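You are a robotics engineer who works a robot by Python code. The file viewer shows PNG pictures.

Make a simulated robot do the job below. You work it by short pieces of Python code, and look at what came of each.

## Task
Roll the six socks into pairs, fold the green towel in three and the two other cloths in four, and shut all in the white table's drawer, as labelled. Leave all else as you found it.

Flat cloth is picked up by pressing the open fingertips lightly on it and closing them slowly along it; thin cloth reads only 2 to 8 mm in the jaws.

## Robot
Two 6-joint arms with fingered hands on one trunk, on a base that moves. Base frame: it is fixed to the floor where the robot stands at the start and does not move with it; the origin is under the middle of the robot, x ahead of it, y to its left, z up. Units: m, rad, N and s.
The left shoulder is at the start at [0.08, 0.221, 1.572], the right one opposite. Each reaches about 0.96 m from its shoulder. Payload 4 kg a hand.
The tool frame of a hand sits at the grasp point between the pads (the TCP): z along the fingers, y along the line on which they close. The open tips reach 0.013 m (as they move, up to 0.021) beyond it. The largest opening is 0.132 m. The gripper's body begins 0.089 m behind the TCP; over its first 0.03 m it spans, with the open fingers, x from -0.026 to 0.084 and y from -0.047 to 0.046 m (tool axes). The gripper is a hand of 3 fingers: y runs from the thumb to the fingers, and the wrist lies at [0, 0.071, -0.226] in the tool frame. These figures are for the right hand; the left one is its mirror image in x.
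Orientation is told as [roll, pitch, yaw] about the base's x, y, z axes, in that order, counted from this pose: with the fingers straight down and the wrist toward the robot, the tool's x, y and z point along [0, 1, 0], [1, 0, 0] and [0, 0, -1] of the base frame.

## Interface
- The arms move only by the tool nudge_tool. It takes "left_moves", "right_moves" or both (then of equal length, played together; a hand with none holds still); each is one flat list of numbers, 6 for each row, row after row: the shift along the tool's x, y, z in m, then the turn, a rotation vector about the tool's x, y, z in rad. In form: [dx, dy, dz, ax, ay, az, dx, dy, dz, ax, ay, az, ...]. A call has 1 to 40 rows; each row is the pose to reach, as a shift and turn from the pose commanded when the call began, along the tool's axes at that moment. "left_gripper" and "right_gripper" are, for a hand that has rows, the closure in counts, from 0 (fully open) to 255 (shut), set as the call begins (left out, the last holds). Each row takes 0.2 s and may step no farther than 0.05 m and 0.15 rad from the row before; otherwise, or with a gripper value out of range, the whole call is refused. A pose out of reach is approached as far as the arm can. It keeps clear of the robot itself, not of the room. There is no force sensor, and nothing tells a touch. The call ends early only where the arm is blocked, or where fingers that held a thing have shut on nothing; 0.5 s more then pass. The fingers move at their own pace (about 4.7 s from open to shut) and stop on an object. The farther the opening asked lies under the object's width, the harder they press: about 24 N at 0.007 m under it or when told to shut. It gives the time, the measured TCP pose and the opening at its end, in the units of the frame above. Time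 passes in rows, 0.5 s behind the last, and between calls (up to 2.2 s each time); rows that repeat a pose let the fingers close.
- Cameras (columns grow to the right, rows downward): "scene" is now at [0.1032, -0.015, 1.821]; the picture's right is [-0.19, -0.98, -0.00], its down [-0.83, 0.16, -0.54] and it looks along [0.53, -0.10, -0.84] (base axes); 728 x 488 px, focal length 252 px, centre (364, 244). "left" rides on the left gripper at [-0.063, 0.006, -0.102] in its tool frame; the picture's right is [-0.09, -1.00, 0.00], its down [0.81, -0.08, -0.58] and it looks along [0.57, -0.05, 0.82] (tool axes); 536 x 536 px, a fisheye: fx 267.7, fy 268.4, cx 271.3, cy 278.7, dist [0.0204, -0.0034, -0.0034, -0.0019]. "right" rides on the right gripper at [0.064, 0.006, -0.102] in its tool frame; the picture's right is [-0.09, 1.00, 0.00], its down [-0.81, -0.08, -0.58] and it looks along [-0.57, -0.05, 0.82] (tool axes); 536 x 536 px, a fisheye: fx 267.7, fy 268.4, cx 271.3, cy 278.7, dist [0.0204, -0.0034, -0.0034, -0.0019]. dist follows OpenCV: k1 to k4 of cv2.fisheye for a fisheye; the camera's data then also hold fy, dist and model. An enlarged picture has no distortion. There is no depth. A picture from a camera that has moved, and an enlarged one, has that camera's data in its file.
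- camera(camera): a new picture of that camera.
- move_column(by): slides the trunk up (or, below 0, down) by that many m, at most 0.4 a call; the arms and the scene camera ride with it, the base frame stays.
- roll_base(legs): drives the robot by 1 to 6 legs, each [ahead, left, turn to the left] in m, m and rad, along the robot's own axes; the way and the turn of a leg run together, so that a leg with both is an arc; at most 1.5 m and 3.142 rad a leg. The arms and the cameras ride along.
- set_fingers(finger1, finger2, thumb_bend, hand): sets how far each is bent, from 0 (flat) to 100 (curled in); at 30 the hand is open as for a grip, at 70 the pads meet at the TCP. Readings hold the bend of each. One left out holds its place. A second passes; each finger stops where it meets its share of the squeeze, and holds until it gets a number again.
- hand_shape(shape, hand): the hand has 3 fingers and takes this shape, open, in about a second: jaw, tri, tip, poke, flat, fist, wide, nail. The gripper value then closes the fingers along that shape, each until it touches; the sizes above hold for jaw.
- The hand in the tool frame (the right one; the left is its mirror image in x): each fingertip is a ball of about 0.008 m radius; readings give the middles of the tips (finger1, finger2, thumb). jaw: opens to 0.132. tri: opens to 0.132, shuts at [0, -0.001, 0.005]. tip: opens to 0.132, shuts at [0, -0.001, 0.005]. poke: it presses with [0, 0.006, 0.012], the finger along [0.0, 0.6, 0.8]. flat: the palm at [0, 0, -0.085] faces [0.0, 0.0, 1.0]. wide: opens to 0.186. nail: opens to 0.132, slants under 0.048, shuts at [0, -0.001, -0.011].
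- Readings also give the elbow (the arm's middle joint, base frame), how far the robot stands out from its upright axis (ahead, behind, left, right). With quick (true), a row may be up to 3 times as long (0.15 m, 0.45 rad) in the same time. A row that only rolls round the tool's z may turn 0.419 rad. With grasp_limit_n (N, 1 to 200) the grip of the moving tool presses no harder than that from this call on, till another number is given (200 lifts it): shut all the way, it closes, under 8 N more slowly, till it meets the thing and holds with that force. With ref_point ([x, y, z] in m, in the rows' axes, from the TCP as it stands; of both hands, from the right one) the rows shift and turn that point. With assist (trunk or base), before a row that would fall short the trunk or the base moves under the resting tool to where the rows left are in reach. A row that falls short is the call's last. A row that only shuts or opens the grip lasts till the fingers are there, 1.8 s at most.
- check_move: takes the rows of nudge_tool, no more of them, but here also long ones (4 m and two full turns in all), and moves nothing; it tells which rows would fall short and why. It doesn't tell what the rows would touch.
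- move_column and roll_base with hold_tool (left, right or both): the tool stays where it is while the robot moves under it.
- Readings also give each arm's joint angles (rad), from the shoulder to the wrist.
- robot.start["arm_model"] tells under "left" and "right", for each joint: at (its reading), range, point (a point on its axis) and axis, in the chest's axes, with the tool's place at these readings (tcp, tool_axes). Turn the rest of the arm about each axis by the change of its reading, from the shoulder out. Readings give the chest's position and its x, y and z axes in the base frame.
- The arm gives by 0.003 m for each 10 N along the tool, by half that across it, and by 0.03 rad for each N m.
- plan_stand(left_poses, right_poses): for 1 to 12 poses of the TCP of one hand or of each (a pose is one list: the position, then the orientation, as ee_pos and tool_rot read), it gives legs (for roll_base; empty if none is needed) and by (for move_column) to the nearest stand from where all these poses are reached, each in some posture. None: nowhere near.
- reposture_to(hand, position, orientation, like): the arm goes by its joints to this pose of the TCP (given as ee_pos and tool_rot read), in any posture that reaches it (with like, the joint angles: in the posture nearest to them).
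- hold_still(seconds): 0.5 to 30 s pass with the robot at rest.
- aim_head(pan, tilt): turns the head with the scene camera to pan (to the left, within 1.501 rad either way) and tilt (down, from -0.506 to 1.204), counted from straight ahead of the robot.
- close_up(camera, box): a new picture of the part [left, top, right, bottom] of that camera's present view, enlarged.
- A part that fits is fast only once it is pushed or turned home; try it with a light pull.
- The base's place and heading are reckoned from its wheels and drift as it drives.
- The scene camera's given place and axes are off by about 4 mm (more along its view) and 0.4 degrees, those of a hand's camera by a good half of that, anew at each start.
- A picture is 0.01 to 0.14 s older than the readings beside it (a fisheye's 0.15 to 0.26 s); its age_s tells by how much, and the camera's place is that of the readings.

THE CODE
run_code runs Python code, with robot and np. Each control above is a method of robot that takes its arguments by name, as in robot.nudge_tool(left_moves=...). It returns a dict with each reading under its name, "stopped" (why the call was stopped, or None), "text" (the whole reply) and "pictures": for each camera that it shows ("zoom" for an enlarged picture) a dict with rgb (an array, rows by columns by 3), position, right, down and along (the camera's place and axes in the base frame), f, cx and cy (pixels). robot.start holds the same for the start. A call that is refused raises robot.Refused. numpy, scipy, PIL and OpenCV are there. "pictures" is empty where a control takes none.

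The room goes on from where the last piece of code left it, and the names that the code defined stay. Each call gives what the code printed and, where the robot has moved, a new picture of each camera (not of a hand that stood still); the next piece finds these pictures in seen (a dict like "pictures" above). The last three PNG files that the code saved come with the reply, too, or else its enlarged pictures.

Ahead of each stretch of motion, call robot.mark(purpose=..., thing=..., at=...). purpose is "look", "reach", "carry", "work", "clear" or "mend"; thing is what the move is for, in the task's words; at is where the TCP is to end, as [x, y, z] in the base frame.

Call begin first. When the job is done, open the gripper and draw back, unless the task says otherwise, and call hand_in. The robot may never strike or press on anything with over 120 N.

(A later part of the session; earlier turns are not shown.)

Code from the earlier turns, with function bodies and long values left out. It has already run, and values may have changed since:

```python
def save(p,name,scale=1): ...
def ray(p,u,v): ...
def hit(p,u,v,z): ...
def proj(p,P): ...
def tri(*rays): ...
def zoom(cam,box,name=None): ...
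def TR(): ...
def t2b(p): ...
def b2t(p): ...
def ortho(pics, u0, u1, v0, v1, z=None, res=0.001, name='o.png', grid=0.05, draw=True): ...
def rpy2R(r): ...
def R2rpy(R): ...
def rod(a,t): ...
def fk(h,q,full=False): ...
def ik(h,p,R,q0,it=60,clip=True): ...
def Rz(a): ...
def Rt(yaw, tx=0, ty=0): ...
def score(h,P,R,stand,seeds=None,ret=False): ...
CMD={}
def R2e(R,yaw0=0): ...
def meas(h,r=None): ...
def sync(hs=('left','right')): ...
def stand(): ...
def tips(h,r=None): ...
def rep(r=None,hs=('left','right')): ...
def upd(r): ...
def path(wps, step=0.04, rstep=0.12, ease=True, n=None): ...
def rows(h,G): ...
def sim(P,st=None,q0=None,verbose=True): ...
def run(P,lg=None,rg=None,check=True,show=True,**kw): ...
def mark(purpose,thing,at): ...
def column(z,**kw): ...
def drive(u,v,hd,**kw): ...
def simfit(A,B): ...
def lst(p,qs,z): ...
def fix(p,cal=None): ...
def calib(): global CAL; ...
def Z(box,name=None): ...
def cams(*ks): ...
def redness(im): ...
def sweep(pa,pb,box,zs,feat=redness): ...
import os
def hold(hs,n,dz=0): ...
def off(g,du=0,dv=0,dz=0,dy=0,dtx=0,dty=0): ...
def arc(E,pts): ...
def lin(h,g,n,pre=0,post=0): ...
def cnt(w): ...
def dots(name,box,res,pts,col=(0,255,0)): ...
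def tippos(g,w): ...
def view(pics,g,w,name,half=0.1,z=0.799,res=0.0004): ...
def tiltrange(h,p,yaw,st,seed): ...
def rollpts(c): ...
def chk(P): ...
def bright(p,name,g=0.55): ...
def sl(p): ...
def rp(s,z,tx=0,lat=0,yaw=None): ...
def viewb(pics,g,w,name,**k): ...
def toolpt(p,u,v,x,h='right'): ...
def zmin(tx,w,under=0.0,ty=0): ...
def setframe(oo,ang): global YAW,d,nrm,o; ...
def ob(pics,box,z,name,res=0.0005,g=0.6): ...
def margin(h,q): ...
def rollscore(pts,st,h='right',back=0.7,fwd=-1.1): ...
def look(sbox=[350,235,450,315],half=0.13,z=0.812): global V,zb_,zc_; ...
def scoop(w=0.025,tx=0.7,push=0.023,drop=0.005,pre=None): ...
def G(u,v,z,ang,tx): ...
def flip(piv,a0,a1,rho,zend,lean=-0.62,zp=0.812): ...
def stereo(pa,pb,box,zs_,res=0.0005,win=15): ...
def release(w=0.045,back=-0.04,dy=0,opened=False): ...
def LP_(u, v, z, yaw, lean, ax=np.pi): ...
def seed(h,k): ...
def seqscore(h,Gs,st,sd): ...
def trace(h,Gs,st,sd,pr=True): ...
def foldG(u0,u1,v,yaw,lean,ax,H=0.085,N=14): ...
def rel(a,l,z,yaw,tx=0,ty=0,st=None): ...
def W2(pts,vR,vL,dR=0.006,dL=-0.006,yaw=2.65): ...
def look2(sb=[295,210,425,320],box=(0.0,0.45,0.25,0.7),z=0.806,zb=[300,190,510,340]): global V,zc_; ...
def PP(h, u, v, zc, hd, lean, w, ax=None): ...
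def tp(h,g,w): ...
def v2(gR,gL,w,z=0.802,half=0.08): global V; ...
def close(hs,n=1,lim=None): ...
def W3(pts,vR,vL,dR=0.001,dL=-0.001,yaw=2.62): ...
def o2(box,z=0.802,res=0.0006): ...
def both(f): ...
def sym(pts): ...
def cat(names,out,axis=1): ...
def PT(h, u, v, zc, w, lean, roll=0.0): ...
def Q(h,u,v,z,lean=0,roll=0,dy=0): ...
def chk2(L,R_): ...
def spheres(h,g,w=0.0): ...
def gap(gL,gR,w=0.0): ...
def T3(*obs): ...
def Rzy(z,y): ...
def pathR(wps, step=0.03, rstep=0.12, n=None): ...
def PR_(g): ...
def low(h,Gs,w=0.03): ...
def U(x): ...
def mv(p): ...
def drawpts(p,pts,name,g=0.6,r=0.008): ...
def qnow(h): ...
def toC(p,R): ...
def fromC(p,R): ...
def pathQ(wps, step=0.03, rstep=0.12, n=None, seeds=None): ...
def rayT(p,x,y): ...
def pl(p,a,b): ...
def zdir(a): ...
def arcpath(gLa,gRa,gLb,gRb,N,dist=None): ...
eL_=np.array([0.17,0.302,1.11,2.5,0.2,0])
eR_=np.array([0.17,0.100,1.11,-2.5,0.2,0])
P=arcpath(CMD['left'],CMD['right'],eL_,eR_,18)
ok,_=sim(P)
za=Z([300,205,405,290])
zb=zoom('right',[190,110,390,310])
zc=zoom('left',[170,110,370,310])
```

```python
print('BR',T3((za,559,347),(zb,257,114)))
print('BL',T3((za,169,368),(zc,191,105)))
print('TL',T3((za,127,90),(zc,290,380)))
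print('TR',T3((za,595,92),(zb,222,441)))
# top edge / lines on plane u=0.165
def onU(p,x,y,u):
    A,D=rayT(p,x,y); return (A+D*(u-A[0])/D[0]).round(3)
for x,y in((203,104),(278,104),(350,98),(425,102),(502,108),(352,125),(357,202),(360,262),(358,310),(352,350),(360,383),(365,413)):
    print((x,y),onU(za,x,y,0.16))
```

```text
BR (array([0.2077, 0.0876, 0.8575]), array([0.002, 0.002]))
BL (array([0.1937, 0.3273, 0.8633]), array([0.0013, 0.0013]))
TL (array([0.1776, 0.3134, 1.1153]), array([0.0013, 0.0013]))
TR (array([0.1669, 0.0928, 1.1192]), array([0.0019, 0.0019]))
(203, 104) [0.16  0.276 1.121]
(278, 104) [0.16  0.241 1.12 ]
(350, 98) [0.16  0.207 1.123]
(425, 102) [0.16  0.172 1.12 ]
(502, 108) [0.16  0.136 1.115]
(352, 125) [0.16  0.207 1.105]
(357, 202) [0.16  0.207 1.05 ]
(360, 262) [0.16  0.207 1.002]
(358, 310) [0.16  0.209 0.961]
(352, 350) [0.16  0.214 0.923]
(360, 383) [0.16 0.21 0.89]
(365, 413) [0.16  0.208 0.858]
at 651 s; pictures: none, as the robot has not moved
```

```python
vR_,vL_=0.088,0.313
pts=[(0.14,1.078,0.2,2.47),(0.158,1.05,0.15,2.47),(0.195,1.026,0.1,2.5),(0.235,0.999,0.05,2.52),(0.275,0.972,0.0,2.55),(0.315,0.943,0.0,2.58),(0.345,0.915,0.0,2.6)]
wp={'right':[np.array([u,vR_,z,-yw,tx,0]) for u,z,tx,yw in pts],'left':[np.array([u,vL_,z,yw,tx,0]) for u,z,tx,yw in pts]}
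P=path(wp,step=0.018); ok,_=sim(P)
if ok and chk(P):
    mark('work','purple cloth',wp['right'][-1]); run(P)
    za=Z([295,215,415,310]); bright(za,'a.png',0.7)
```

```text
sim right rows 19 margin,row,joint (np.float64(0.12), 0, 5) max dq 0.11 lowest elbow/wrist 1.016  [] end [-0.1   0.84  0.91  0.3  -1.12  2.67]
 sim left rows 19 margin,row,joint (np.float64(0.14), 0, 5) max dq 0.11 lowest elbow/wrist 1.019  [] end [-0.12  0.87  0.86  0.31 -1.1   2.65]
r [ 0.3446  0.0885  0.9156 -2.5963  0.003   0.    ] err [-0.0004  0.0005  0.0006] w 0.0 tipz [0.9105 0.9096 0.9114] bend [72.0, 71.0, 70.0] q [-0.1   0.82  0.96  0.3  -1.13  2.68]
l [0.3453 0.313  0.9146 2.5997 0.     0.002 ] err [ 0.0003 -0.     -0.0004] w 0.0 tipz [0.909  0.9089 0.9098] bend [71.0, 71.0, 70.0] q [-0.12  0.85  0.89  0.31 -1.11  2.66]
t 655.1 stand [-0.442  0.196  0.018  1.339]
at 655 s; pictures: scene, right, left, a.png
```

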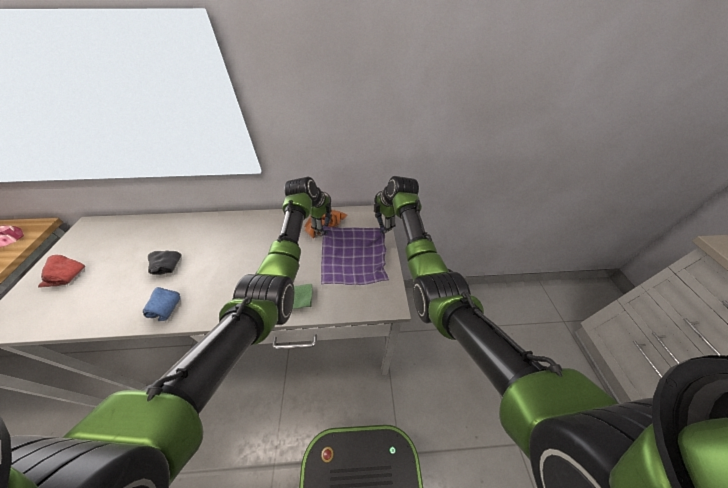

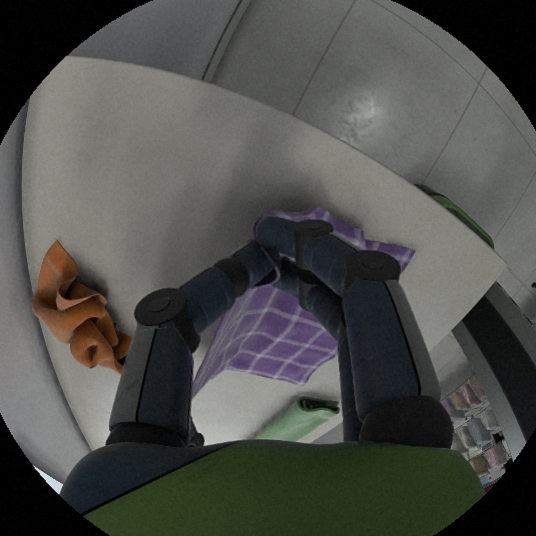

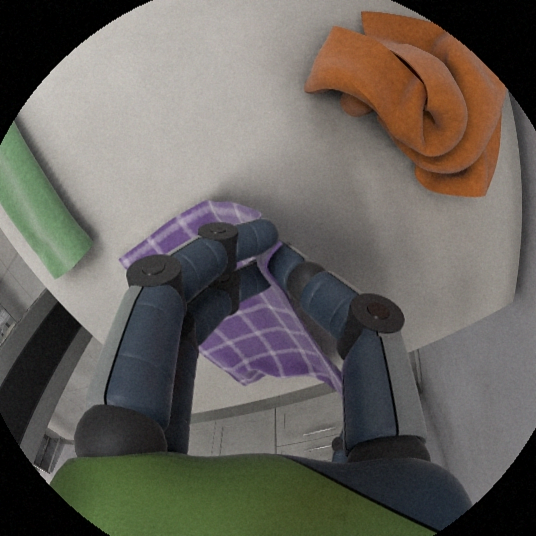

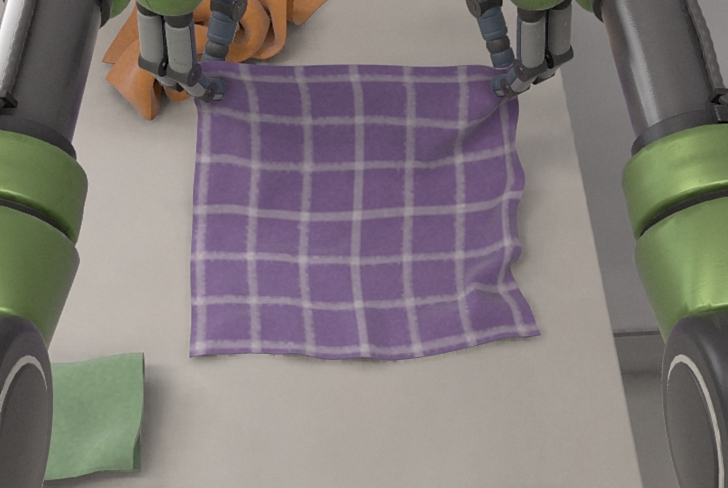

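```python
ob(za,(0.1,0.42,0.02,0.38),0.802,'o.png',0.0006,0.7)
def onZ(p,x,y,z=0.802):
    A,D=rayT(p,x,y); return (A+D*(z-A[2])/D[2]).round(4)
print('scene near edge',[onZ(za,x,y) for x,y in((190,356),(256,354),(364,358),(420,358),(475,348),(540,334))])
print('centre line',[onZ(za,x,y) for x,y in((193,210),(357,216),(515,193))])
zb=zoom('right',[230,170,450,390]); zc=zoom('left',[90,170,330,410]); bright(zb,'b.png',0.55); bright(zc,'c.png',0.7)
```

```text
scene near edge [array([0.169 , 0.3247, 0.802 ]), array([0.1693, 0.2779, 0.802 ]), array([0.1639, 0.201 , 0.802 ]), array([0.1627, 0.1612, 0.802 ]), array([0.1699, 0.1215, 0.802 ]), array([0.1804, 0.0739, 0.802 ])]
centre line [array([0.3013, 0.3329, 0.802 ]), array([0.2919, 0.2054, 0.802 ]), array([0.3115, 0.0809, 0.802 ])]
at 655 s; pictures: o.png, b.png, c.png
```

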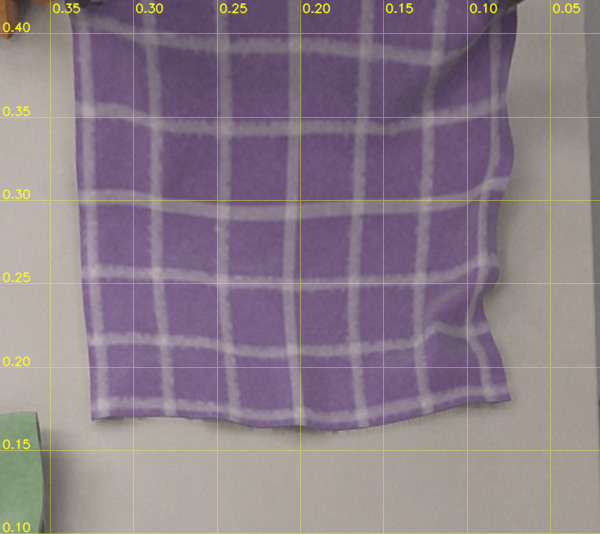

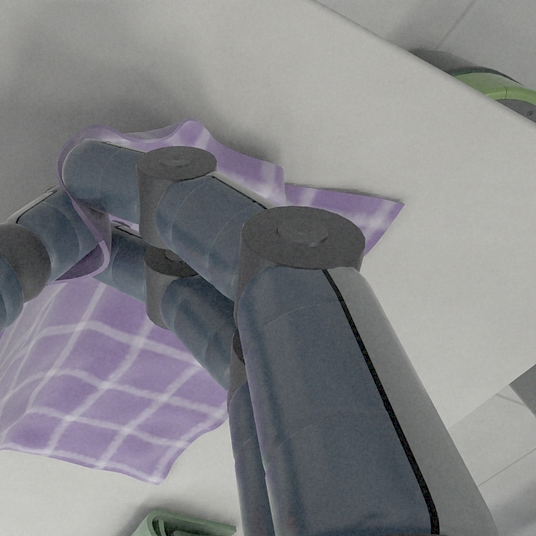

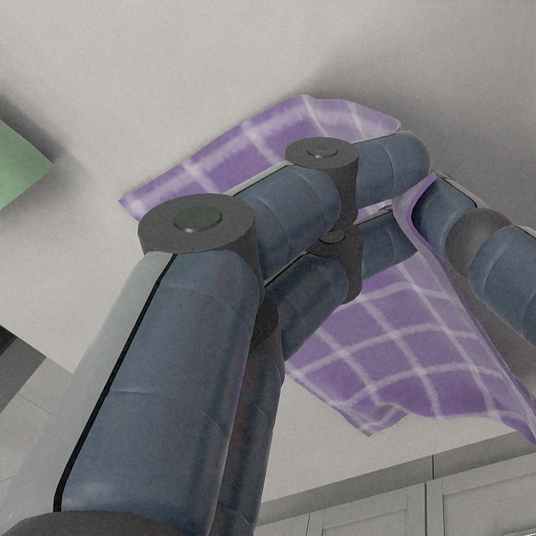

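```python
wp={h:[off(CMD[h],du=0.026 if h=='right' else 0.02,dz=-0.001)] for h in('right','left')}
P=path(wp,step=0.009); ok,_=sim(P)
if ok:
    mark('work','purple cloth',wp['right'][-1]); run(P)
    za=Z([295,215,415,310]); bright(za,'a.png',0.7); ob(za,(0.1,0.42,0.02,0.38),0.802,'o.png',0.0006,0.7)
```

```text
sim right rows 4 margin,row,joint (np.float64(0.33), 0, 5) max dq 0.08 lowest elbow/wrist 1.123  [] end [-0.1   0.96  0.69  0.32 -1.01  2.63]
 sim left rows 4 margin,row,joint (np.float64(0.36), 0, 5) max dq 0.07 lowest elbow/wrist 1.131  [] end [-0.12  0.96  0.68  0.33 -1.01  2.62]
r [ 0.3711  0.0882  0.9138 -2.5963  0.005   0.002 ] err [ 0.0001  0.0002 -0.0002] w 0.0 tipz [0.9087 0.9078 0.9096] bend [72.0, 71.0, 70.0] q [-0.1   0.93  0.73  0.32 -1.03  2.64]
l [0.3651 0.313  0.9133 2.5997 0.002  0.002 ] err [ 0.0001 -0.     -0.0007] w 0.0 tipz [0.9077 0.9076 0.9085] bend [71.0, 71.0, 70.0] q [-0.12  0.94  0.71  0.33 -1.03  2.62]
t 656.8 stand [-0.442  0.196  0.018  1.339]
at 657 s; pictures: scene, right, left, a.png, o.png
```

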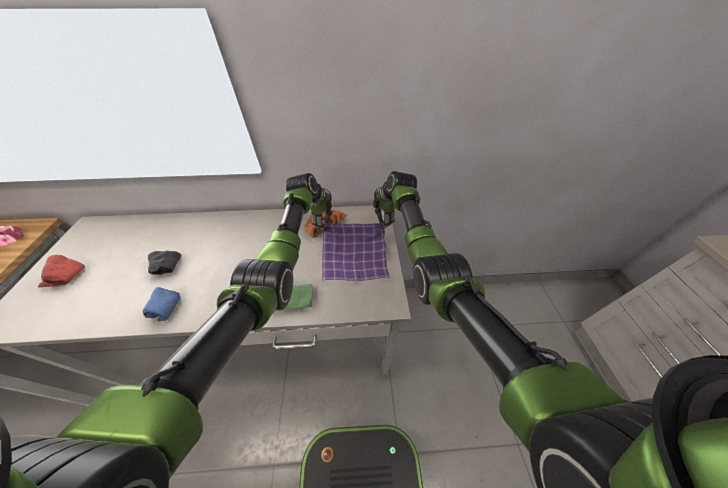

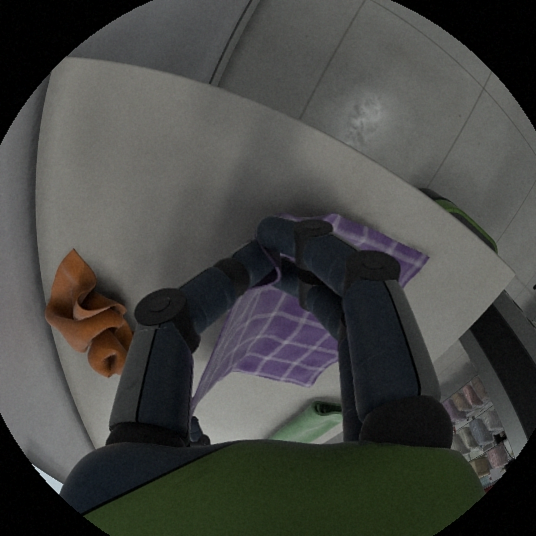

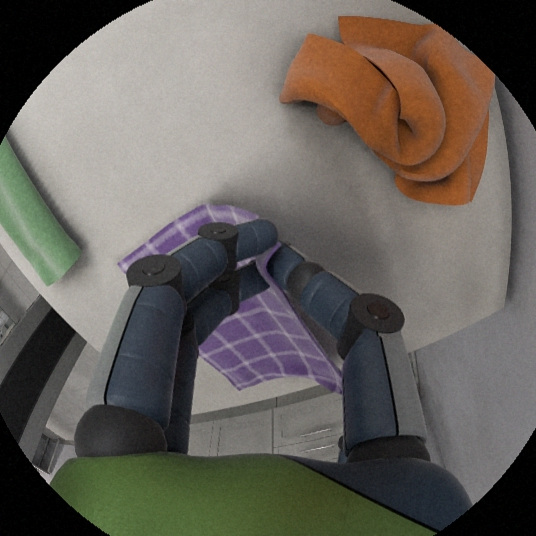

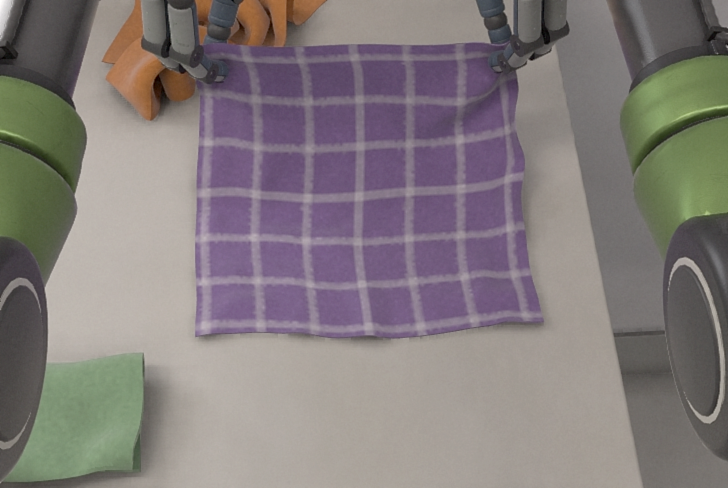

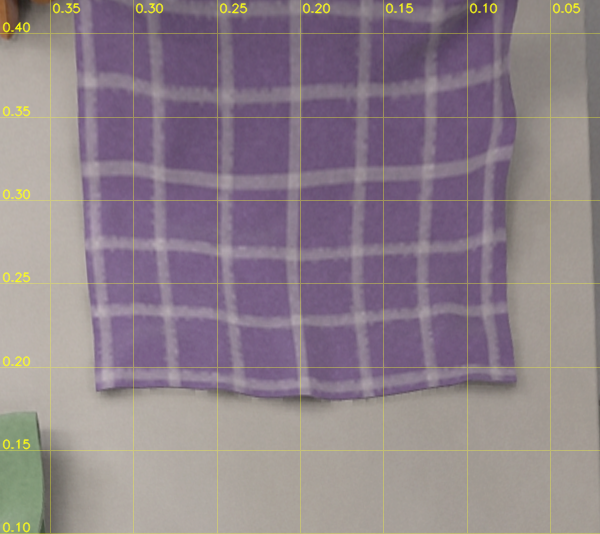

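```python
def boxgap(h,Gs,w,lo,hi):
    m=9
    for g in Gs:
        c,r_=spheres(h,g,w); dd=np.linalg.norm(np.maximum(0,np.maximum(np.array(lo)-c,c-np.array(hi))),axis=1)-r_; m=min(m,dd.min())
    return round(float(m),4)
TOW=((0.075,0.345,0.8),(0.173,0.61,0.827))
for tx in (0.5,0.6,0.7,0.78):
    for yw in (2.62,2.75):
        g=np.array([0.204,0.311,0.8255,yw,tx,0]); print(tx,yw,boxgap('left',[g],0.0,*TOW),boxgap('left',[off(g,-0.003,0,0.004)],0.024,*TOW),low('left',[g],0.0),round(score('left',g[:3],Rt(*g[3:]),stand(),[qnow('left')]),2))
V=cams(); o2((0.05,0.35,0.03,0.43),0.802,0.0007)
```

```text
0.5 2.62 0.0047 -0.0005 0.809 0.55
0.5 2.75 0.005 0.0011 0.809 0.37
0.6 2.62 -0.0006 0.0004 0.809 0.51
0.6 2.75 -0.0003 0.0014 0.809 0.48
0.7 2.62 -0.006 -0.0048 0.808 0.48
0.7 2.75 -0.0056 -0.0048 0.808 0.45
0.78 2.62 -0.0104 -0.0097 0.806 0.46
0.78 2.75 -0.0095 -0.0097 0.806 0.43
at 657 s; pictures: h.png
```

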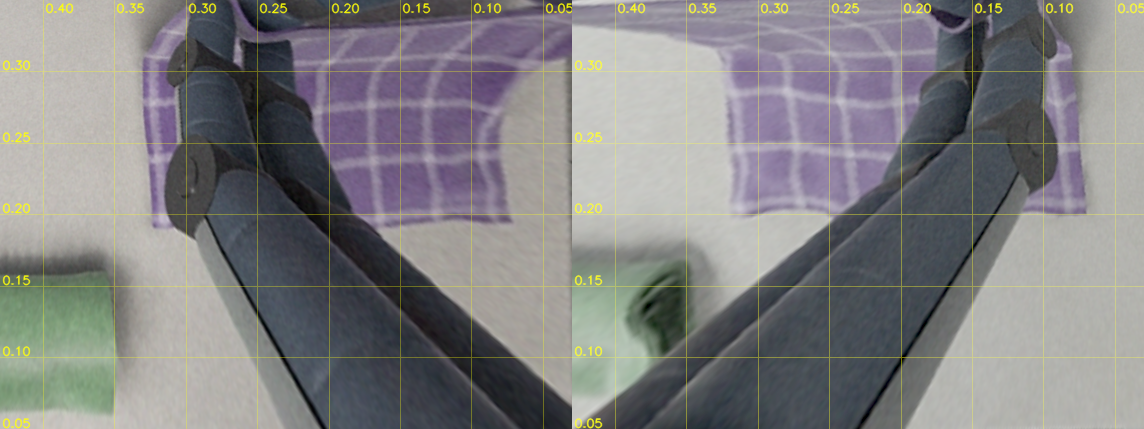

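```python
arc=[(0.113,0.917,0.1),(0.066,0.906,0.33),(0.029,0.877,0.55),(0.010,0.847,0.7),(0.0,0.8255,0.76)]
wp={'right':[np.array([0.211+du,0.086,z,-2.64,tx,0]) for du,z,tx in arc],'left':[np.array([0.204+du,0.311,z,2.66,tx*0.79,0]) for du,z,tx in arc]}
P=path(wp,step=0.015); ok,_=sim(P); print(boxgap('left',P['left'],0,*TOW),low('right',P['right'],0))
if ok and chk(P):
    mark('work','purple cloth',wp['right'][-1]); run(P)
    za=Z([300,235,410,315]); bright(za,'a.png',0.7); ob(za,(0.1,0.42,0.02,0.38),0.804,'o.png',0.0006,0.7)
    b=zoom('right',[100,70,420,390]); bright(b,'b.png',0.6); c=zoom('left',[116,70,436,390]); bright(c,'c.png',0.8); cat(['c.png','b.png'],'h.png'); os.remove('b.png'); os.remove('c.png')
```

```text
sim right rows 15 margin,row,joint (np.float64(0.28), 3, 5) max dq 0.17 lowest elbow/wrist 0.942  [] end [-0.01  0.02  1.59  1.26 -0.49  1.87]
 sim left rows 15 margin,row,joint (np.float64(0.26), 4, 5) max dq 0.16 lowest elbow/wrist 0.968  [] end [-0.07  0.06  1.63  0.82 -0.58  2.29]
-0.0006 0.807
r [ 0.2102  0.0861  0.8254 -2.6453  0.761  -0.004 ] err [-0.0008  0.0001 -0.0001] w 0.0 tipz [0.8188 0.8174 0.8246] bend [71.0, 71.0, 70.0] q [-0.01  0.01  1.6   1.25 -0.49  1.87]
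l [ 0.2035  0.3116  0.8257  2.6577  0.6    -0.003 ] err [-0.0005  0.0006  0.0002] w 0.0 tipz [0.8182 0.8188 0.8243] bend [71.0, 71.0, 70.0] q [-0.06  0.06  1.64  0.82 -0.59  2.28]
t 661.2 stand [-0.442  0.196  0.018  1.339]
at 661 s; pictures: scene, right, left, a.png, o.png, h.png
```

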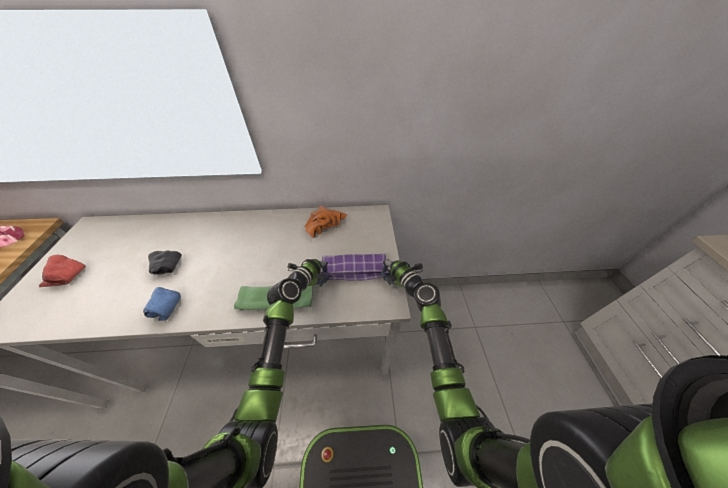

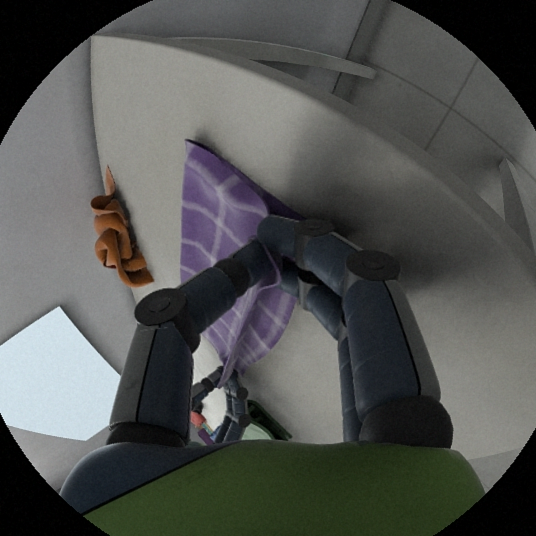

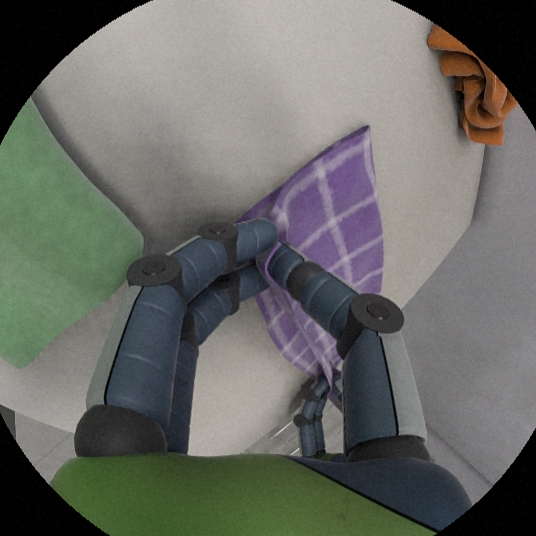

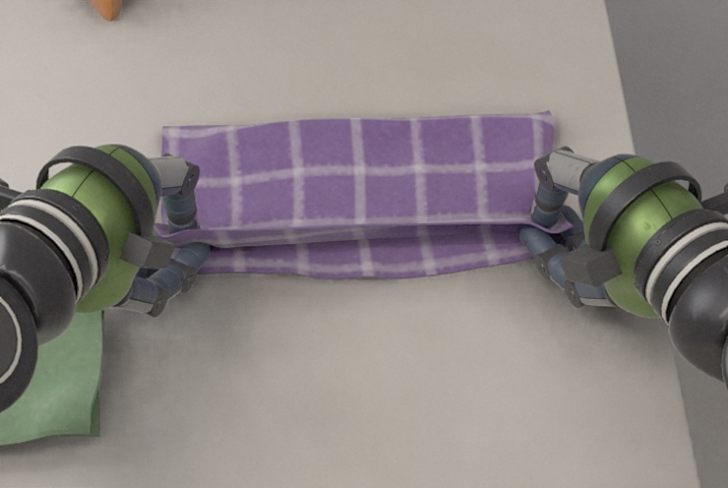

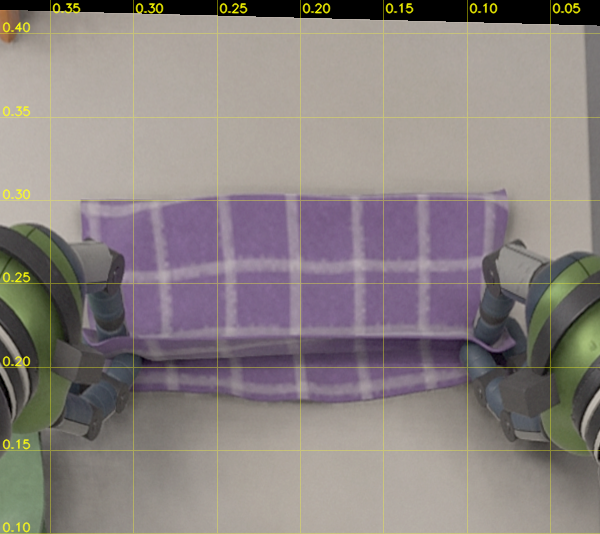

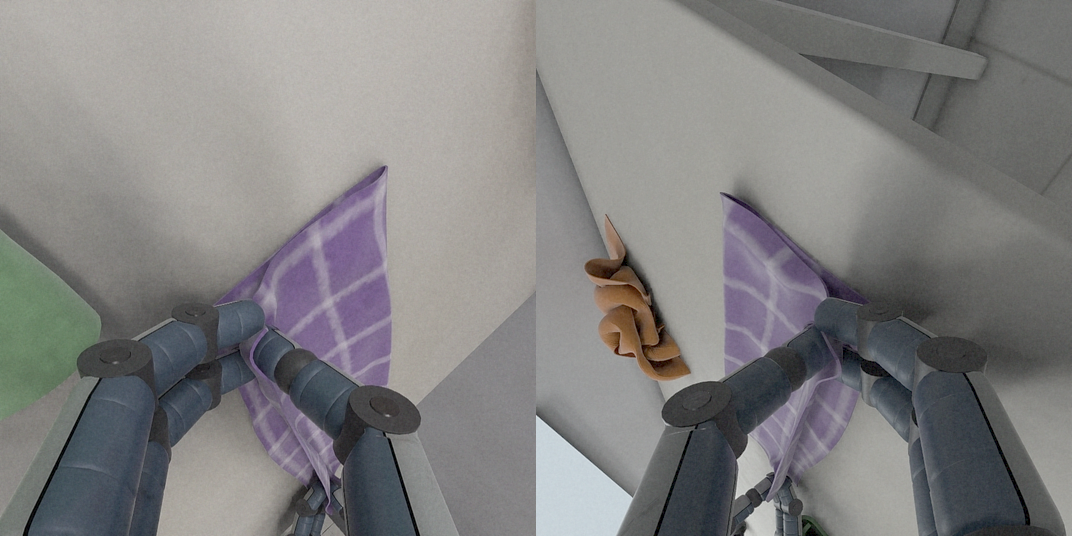

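```python
wp={h:[off(CMD[h],du=-0.010)] for h in('right','left')}
P=path(wp,step=0.006); run(P,show=False)
cR,cL=CMD['right'].copy(),CMD['left'].copy()
def symk(pts,kL=0.79):
    w_=sym(pts)
    for g in w_['left']: g[4]*=kL
    return w_
mark('clear','purple cloth',off(cR,-0.015,-0.02,0.075))
P=path(symk([(-0.003,0.001,0.829,0.7)]),n=3); run(P,lg=cnt(0.024),rg=cnt(0.024),show=False)
P=path(symk([(-0.016,0.003,0.828,0.45),(-0.034,0.004,0.829,0.25),(-0.038,0.008,0.86,0.2),(-0.015,0.015,0.90,0.2)]),step=0.015)
print(boxgap('left',P['left'],0.024,*TOW)); run(P)
za=Z([300,235,410,315]); bright(za,'a.png',0.7); ob(za,(0.1,0.42,0.02,0.38),0.804,'o.png',0.0006,0.7)
V=cams(); o2((0.08,0.38,0.03,0.40),0.804,0.0007)
```

```text
-0.0049
r [ 0.185   0.0712  0.8996 -2.6383  0.203  -0.002 ] err [-0.001   0.0002 -0.0004] w 0.0236 tipz [0.8907 0.8905 0.8995] bend [63.0, 63.0, 63.0] q [-0.08  0.23  1.82  0.34 -1.21  2.76]
l [ 0.1784  0.3262  0.9     2.6577  0.155  -0.002 ] err [-0.0006  0.0002  0.    ] w 0.0256 tipz [0.8918 0.8914 0.8993] bend [63.0, 63.0, 62.0] q [-0.11  0.26  1.8   0.3  -1.26  2.78]
t 665.9 stand [-0.442  0.196  0.018  1.339]
at 666 s; pictures: scene, right, left, a.png, o.png, h.png
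```

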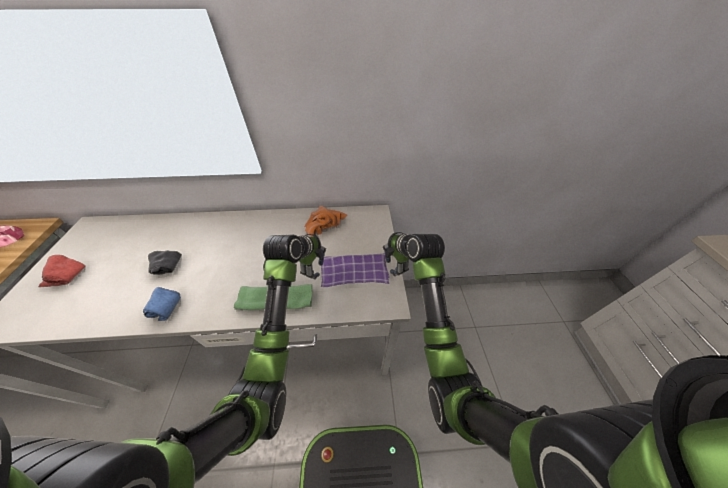

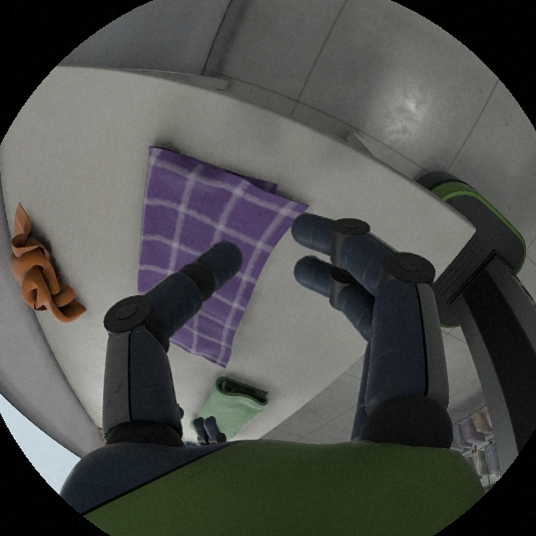

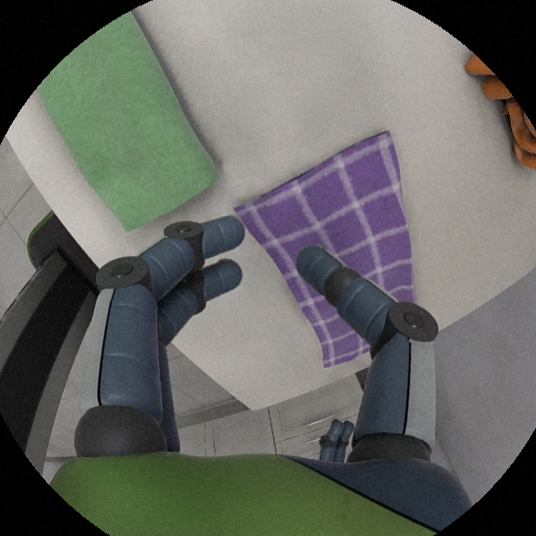

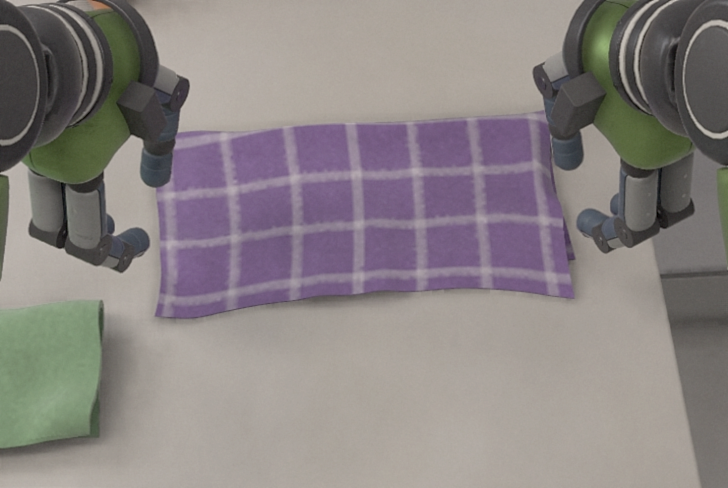

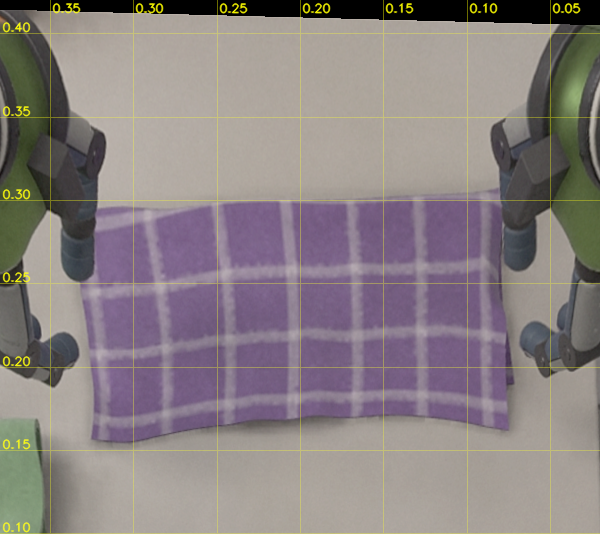

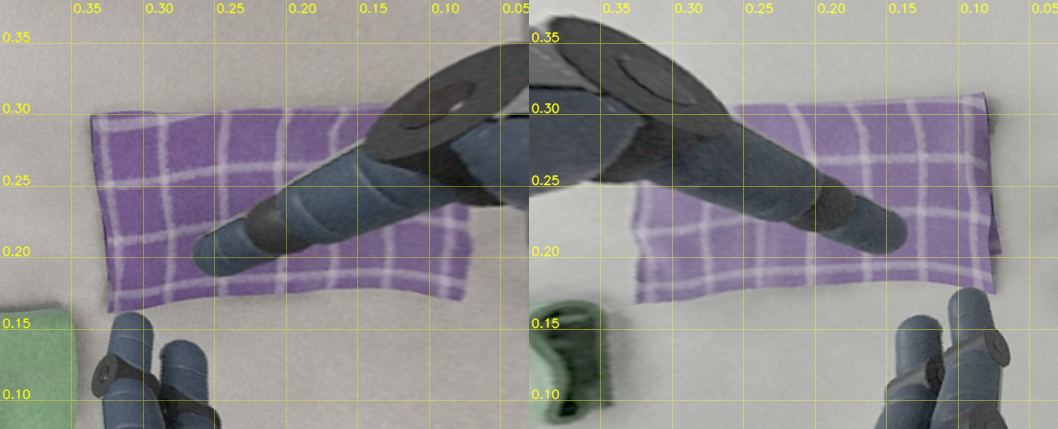

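```python
gR=np.array([0.296,0.102,0.8140,-2.62,-0.05,0]); gL=np.array([0.288,0.307,0.8140,2.62,-0.05,0])
mark('mend','purple cloth',gR)
wp={'right':[off(gR,-0.025,-0.006,0.04,dtx=0.04),off(gR,dz=0.012),gR],'left':[off(gL,-0.025,0.004,0.04,dtx=0.04),off(gL,dz=0.012),gL]}
P=path(wp,step=0.02); run(P,lg=cnt(0.028),rg=cnt(0.028))
b=zoom('right',[150,130,390,370]); bright(b,'b.png',0.6); c=zoom('left',[146,130,386,370]); bright(c,'c.png',0.8); cat(['c.png','b.png'],'h.png'); os.remove('b.png'); os.remove('c.png')
```

```text
r [ 0.2961  0.1027  0.8156 -2.6203 -0.044  -0.002 ] err [0.0001 0.0007 0.0016] w 0.0274 tipz [0.8117 0.8106 0.8108] bend [61.0, 62.0, 62.0] q [-0.14  0.68  0.93  0.26 -1.    2.71]
l [ 0.2879  0.3073  0.8149  2.6207 -0.049   0.    ] err [-0.0001  0.0003  0.0009] w 0.0295 tipz [0.8112 0.8114 0.8088] bend [62.0, 62.0, 61.0] q [-0.15  0.67  0.94  0.27 -1.02  2.68]
t 668.3 stand [-0.442  0.196  0.018  1.339]
at 668 s; pictures: scene, right, left, h.png
```

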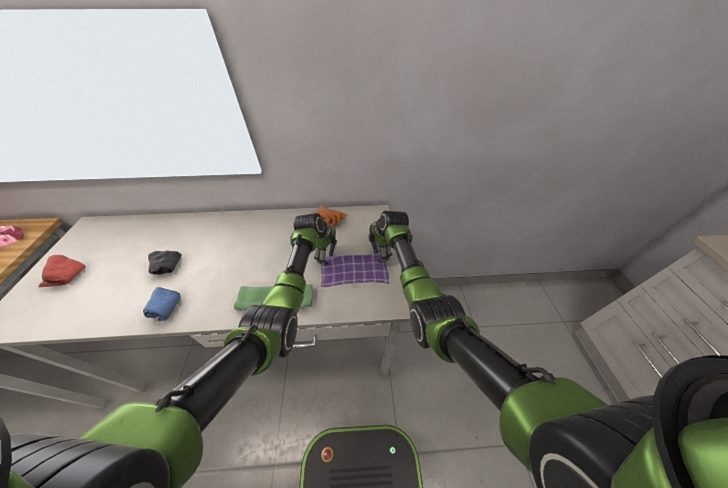

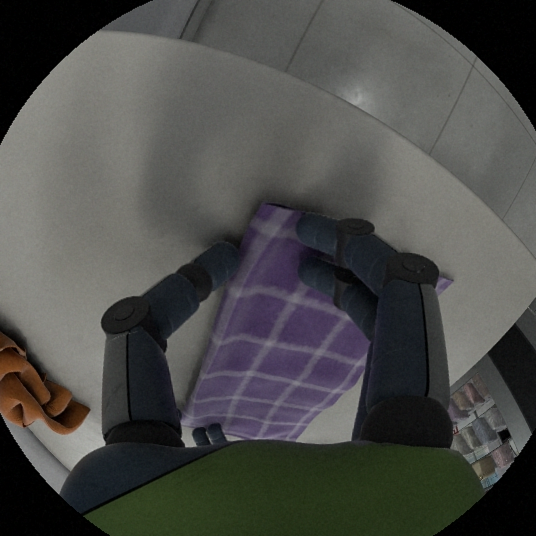

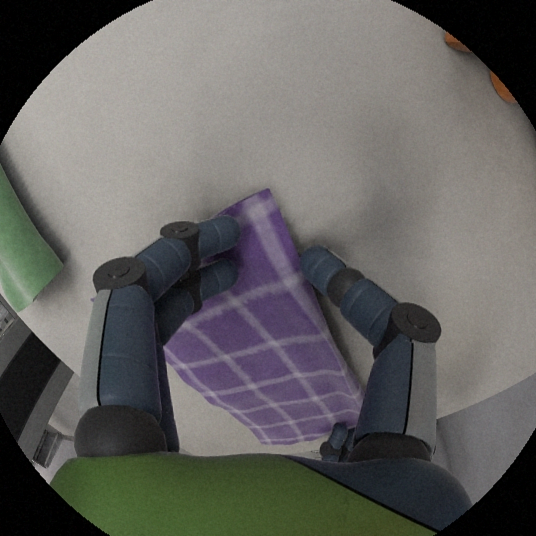

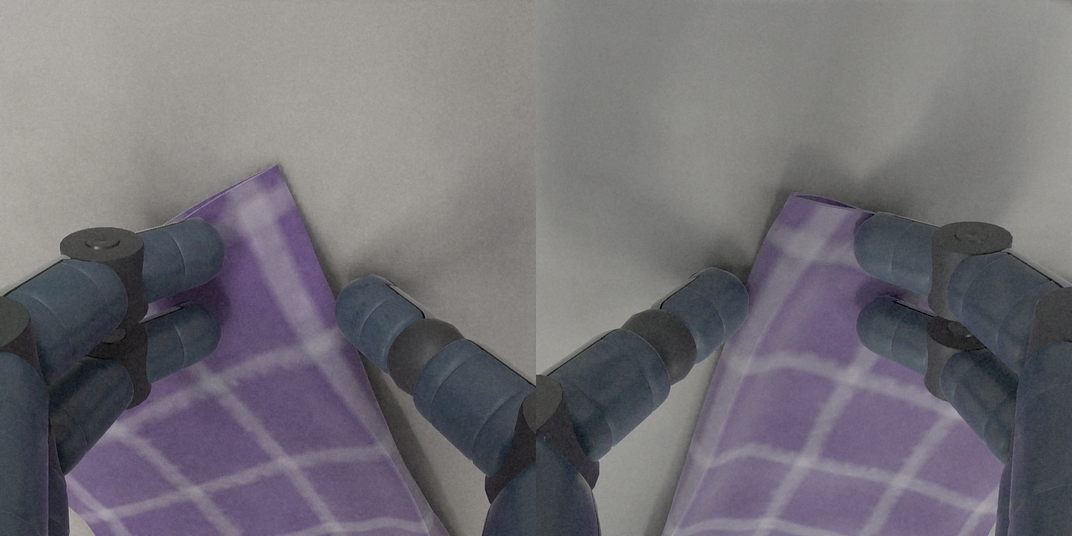

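```python
ok=close(['right','left'],lim=7)
b=zoom('right',[150,130,390,370]); bright(b,'b.png',0.6); c=zoom('left',[146,130,386,370]); bright(c,'c.png',0.8); cat(['c.png','b.png'],'h.png'); os.remove('b.png'); os.remove('c.png')
```

```text
r [ 0.2969  0.1028  0.8169 -2.6223 -0.042   0.    ] err [0.0009 0.0008 0.0029] w 0.0 tipz [0.8107 0.8097 0.8116] bend [71.0, 71.0, 70.0] q [-0.14  0.68  0.93  0.26 -1.    2.71]
l [ 0.2883  0.3073  0.8162  2.6207 -0.049   0.002 ] err [0.0003 0.0003 0.0022] w 0.0 tipz [0.8109 0.8104 0.8112] bend [71.0, 71.0, 70.0] q [-0.15  0.67  0.94  0.27 -1.02  2.68]
t 670.5 stand [-0.442  0.196  0.018  1.339]
at 671 s; pictures: scene, right, left, h.png
```

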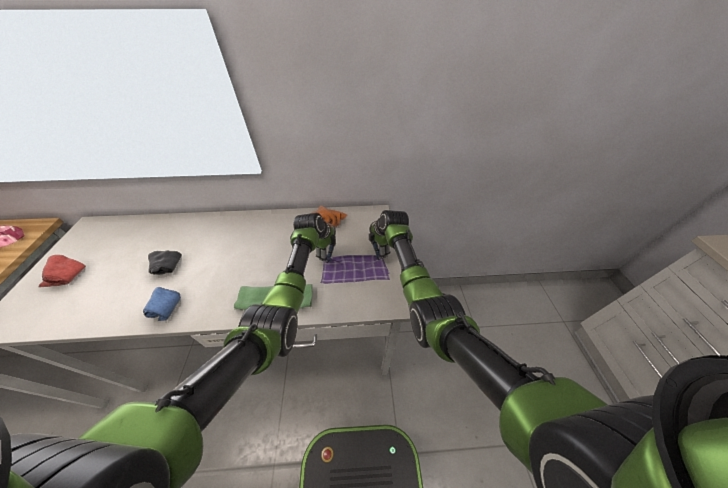

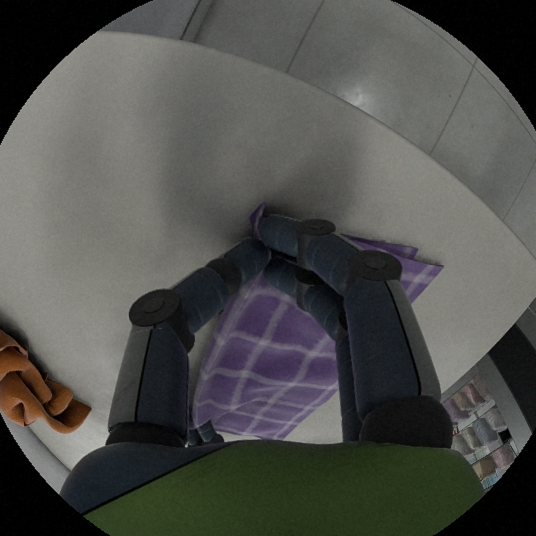

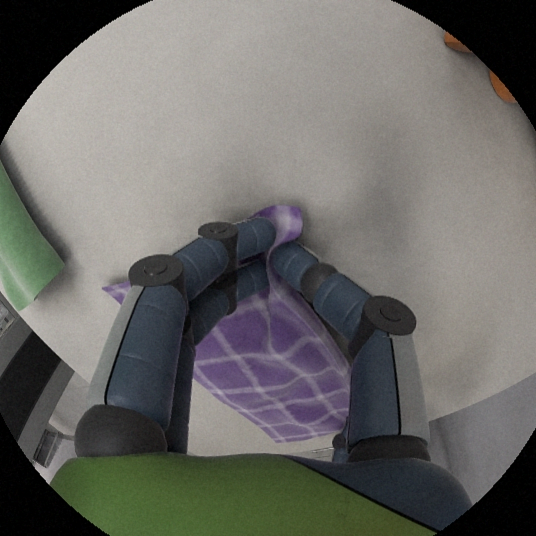

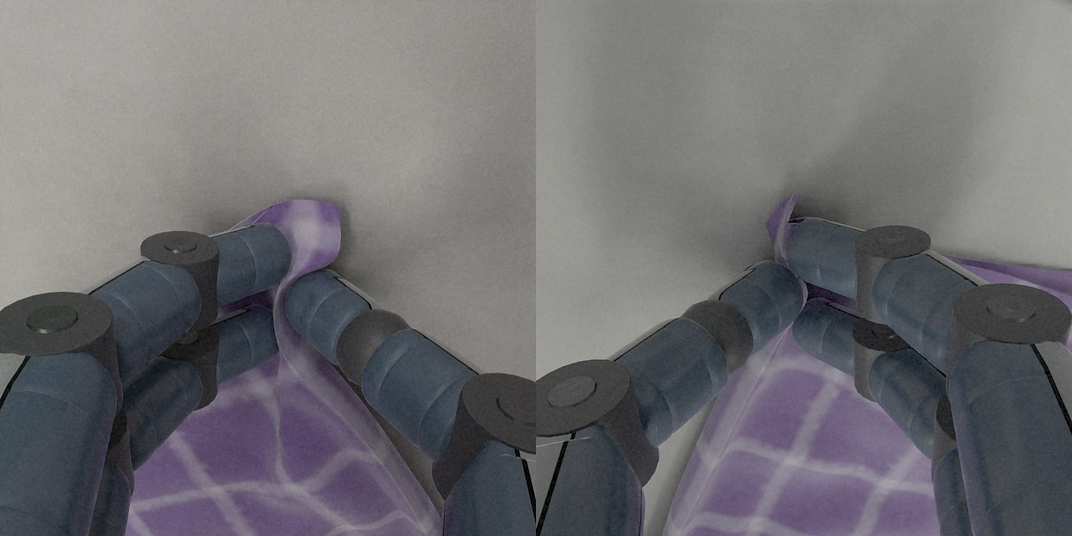

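```python
wp={'right':[off(CMD['right'],-0.002,0,0.02),np.array([0.295,0.099,0.90,-2.62,0.05,0]),np.array([0.32,0.097,0.958,-2.62,0.12,0])],
    'left':[off(CMD['left'],0,0,0.02),np.array([0.293,0.309,0.90,2.62,0.05,0]),np.array([0.32,0.311,0.958,2.62,0.12,0])]}
P=path(wp,step=0.02); run(P,grasp_limit_n=12)
za=Z([300,205,405,290]); bright(za,'a.png',0.7)
zb=zoom('right',[150,100,390,340]); bright(zb,'b.png',0.6); zc=zoom('left',[146,100,386,340]); bright(zc,'c.png',0.8); cat(['c.png','b.png'],'h.png'); os.remove('b.png'); os.remove('c.png')
```

```text
r [ 0.3195  0.0984  0.9585 -2.6193  0.126   0.    ] err [-0.0005  0.0014  0.0005] w 0.0 tipz [0.9515 0.952  0.9541] bend [71.0, 71.0, 70.0] q [-0.11  0.68  1.31  0.31 -1.22  2.76]
l [0.3196 0.3098 0.9585 2.6187 0.119  0.    ] err [-0.0004 -0.0012  0.0005] w 0.0 tipz [0.9517 0.9518 0.9554] bend [71.0, 71.0, 70.0] q [-0.12  0.7   1.27  0.33 -1.22  2.72]
t 672.9 stand [-0.442  0.196  0.018  1.339]
at 674 s; pictures: scene, right, left, a.png, h.png
```

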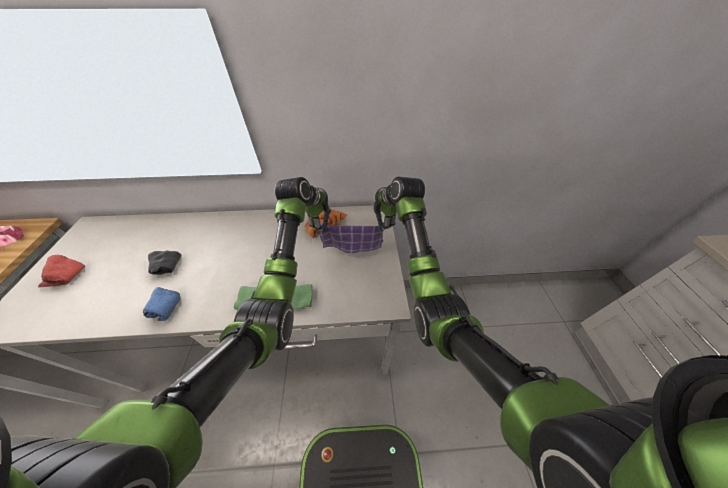

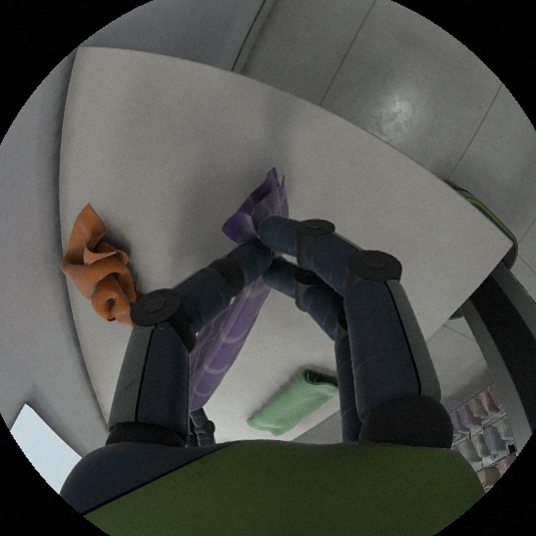

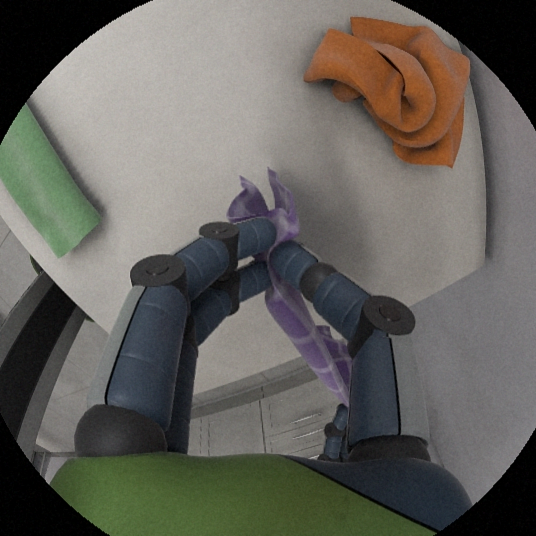

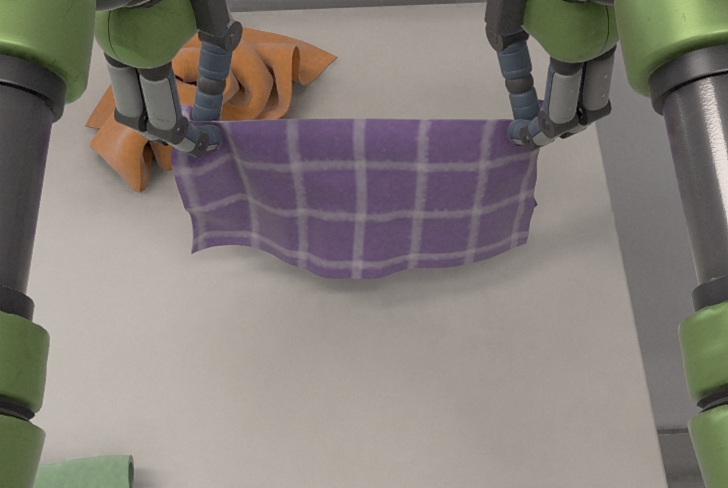

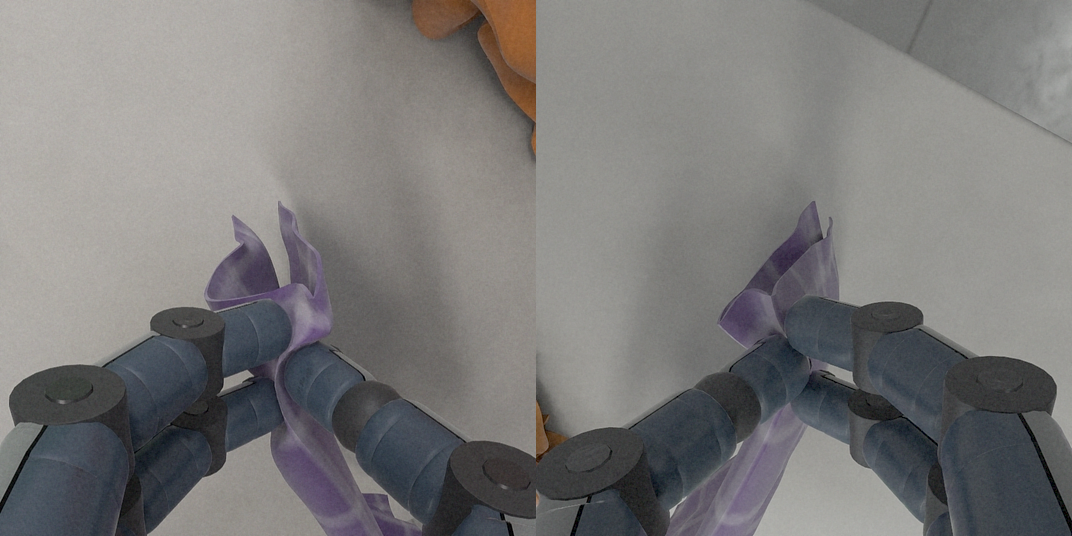

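```python
uE=0.14
pts=[(0.148,0.93,0.2,0.094,0.304),(0.104,0.895,0.35,0.09,0.300),(0.057,0.857,0.55,0.086,0.296),(0.02,0.831,0.72,0.084,0.294),(0,0.8255,0.78,0.084,0.294)]
wp={'right':[np.array([uE+du,a,z,-2.62,tx,0]) for du,z,tx,a,b in pts],'left':[np.array([uE+du,b,z,2.64,tx*0.9,0]) for du,z,tx,a,b in pts]}
P=path(wp,step=0.018); ok,_=sim(P); print(boxgap('left',P['left'],0,*TOW))
if ok and chk(P):
    mark('work','purple cloth',wp['right'][-1]); run(P)
    za=Z([300,240,410,320]); bright(za,'a.png',0.7)
    zb=zoom('right',[100,70,420,390]); bright(zb,'b.png',0.6); zc=zoom('left',[116,70,436,390]); bright(zc,'c.png',0.8); cat(['c.png','b.png'],'h.png'); os.remove('b.png'); os.remove('c.png')
```

```text
sim right rows 14 margin,row,joint (np.float64(0.25), 0, 5) max dq 0.19 lowest elbow/wrist 0.938  [] end [ 0.   -0.17  1.77  1.33 -0.52  1.8 ]
 sim left rows 14 margin,row,joint (np.float64(0.26), 2, 5) max dq 0.14 lowest elbow/wrist 0.954  [] end [-0.1  -0.13  1.79  1.03 -0.49  2.09]
0.0033
r [ 0.1394  0.084   0.8251 -2.6173  0.78   -0.    ] err [-0.0006  0.     -0.0004] w 0.0 tipz [0.817  0.8179 0.8262] bend [71.0, 71.0, 70.0] q [ 0.   -0.17  1.77  1.33 -0.52  1.79]
l [ 0.1397  0.2941  0.8256  2.6347  0.703  -0.007 ] err [-0.0003  0.0001  0.0001] w 0.0 tipz [0.8176 0.818  0.8294] bend [71.0, 71.0, 70.0] q [-0.1  -0.13  1.79  1.03 -0.49  2.08]
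t 677.9 stand [-0.442  0.196  0.018  1.339]
at 678 s; pictures: scene, right, left, a.png, h.png
```

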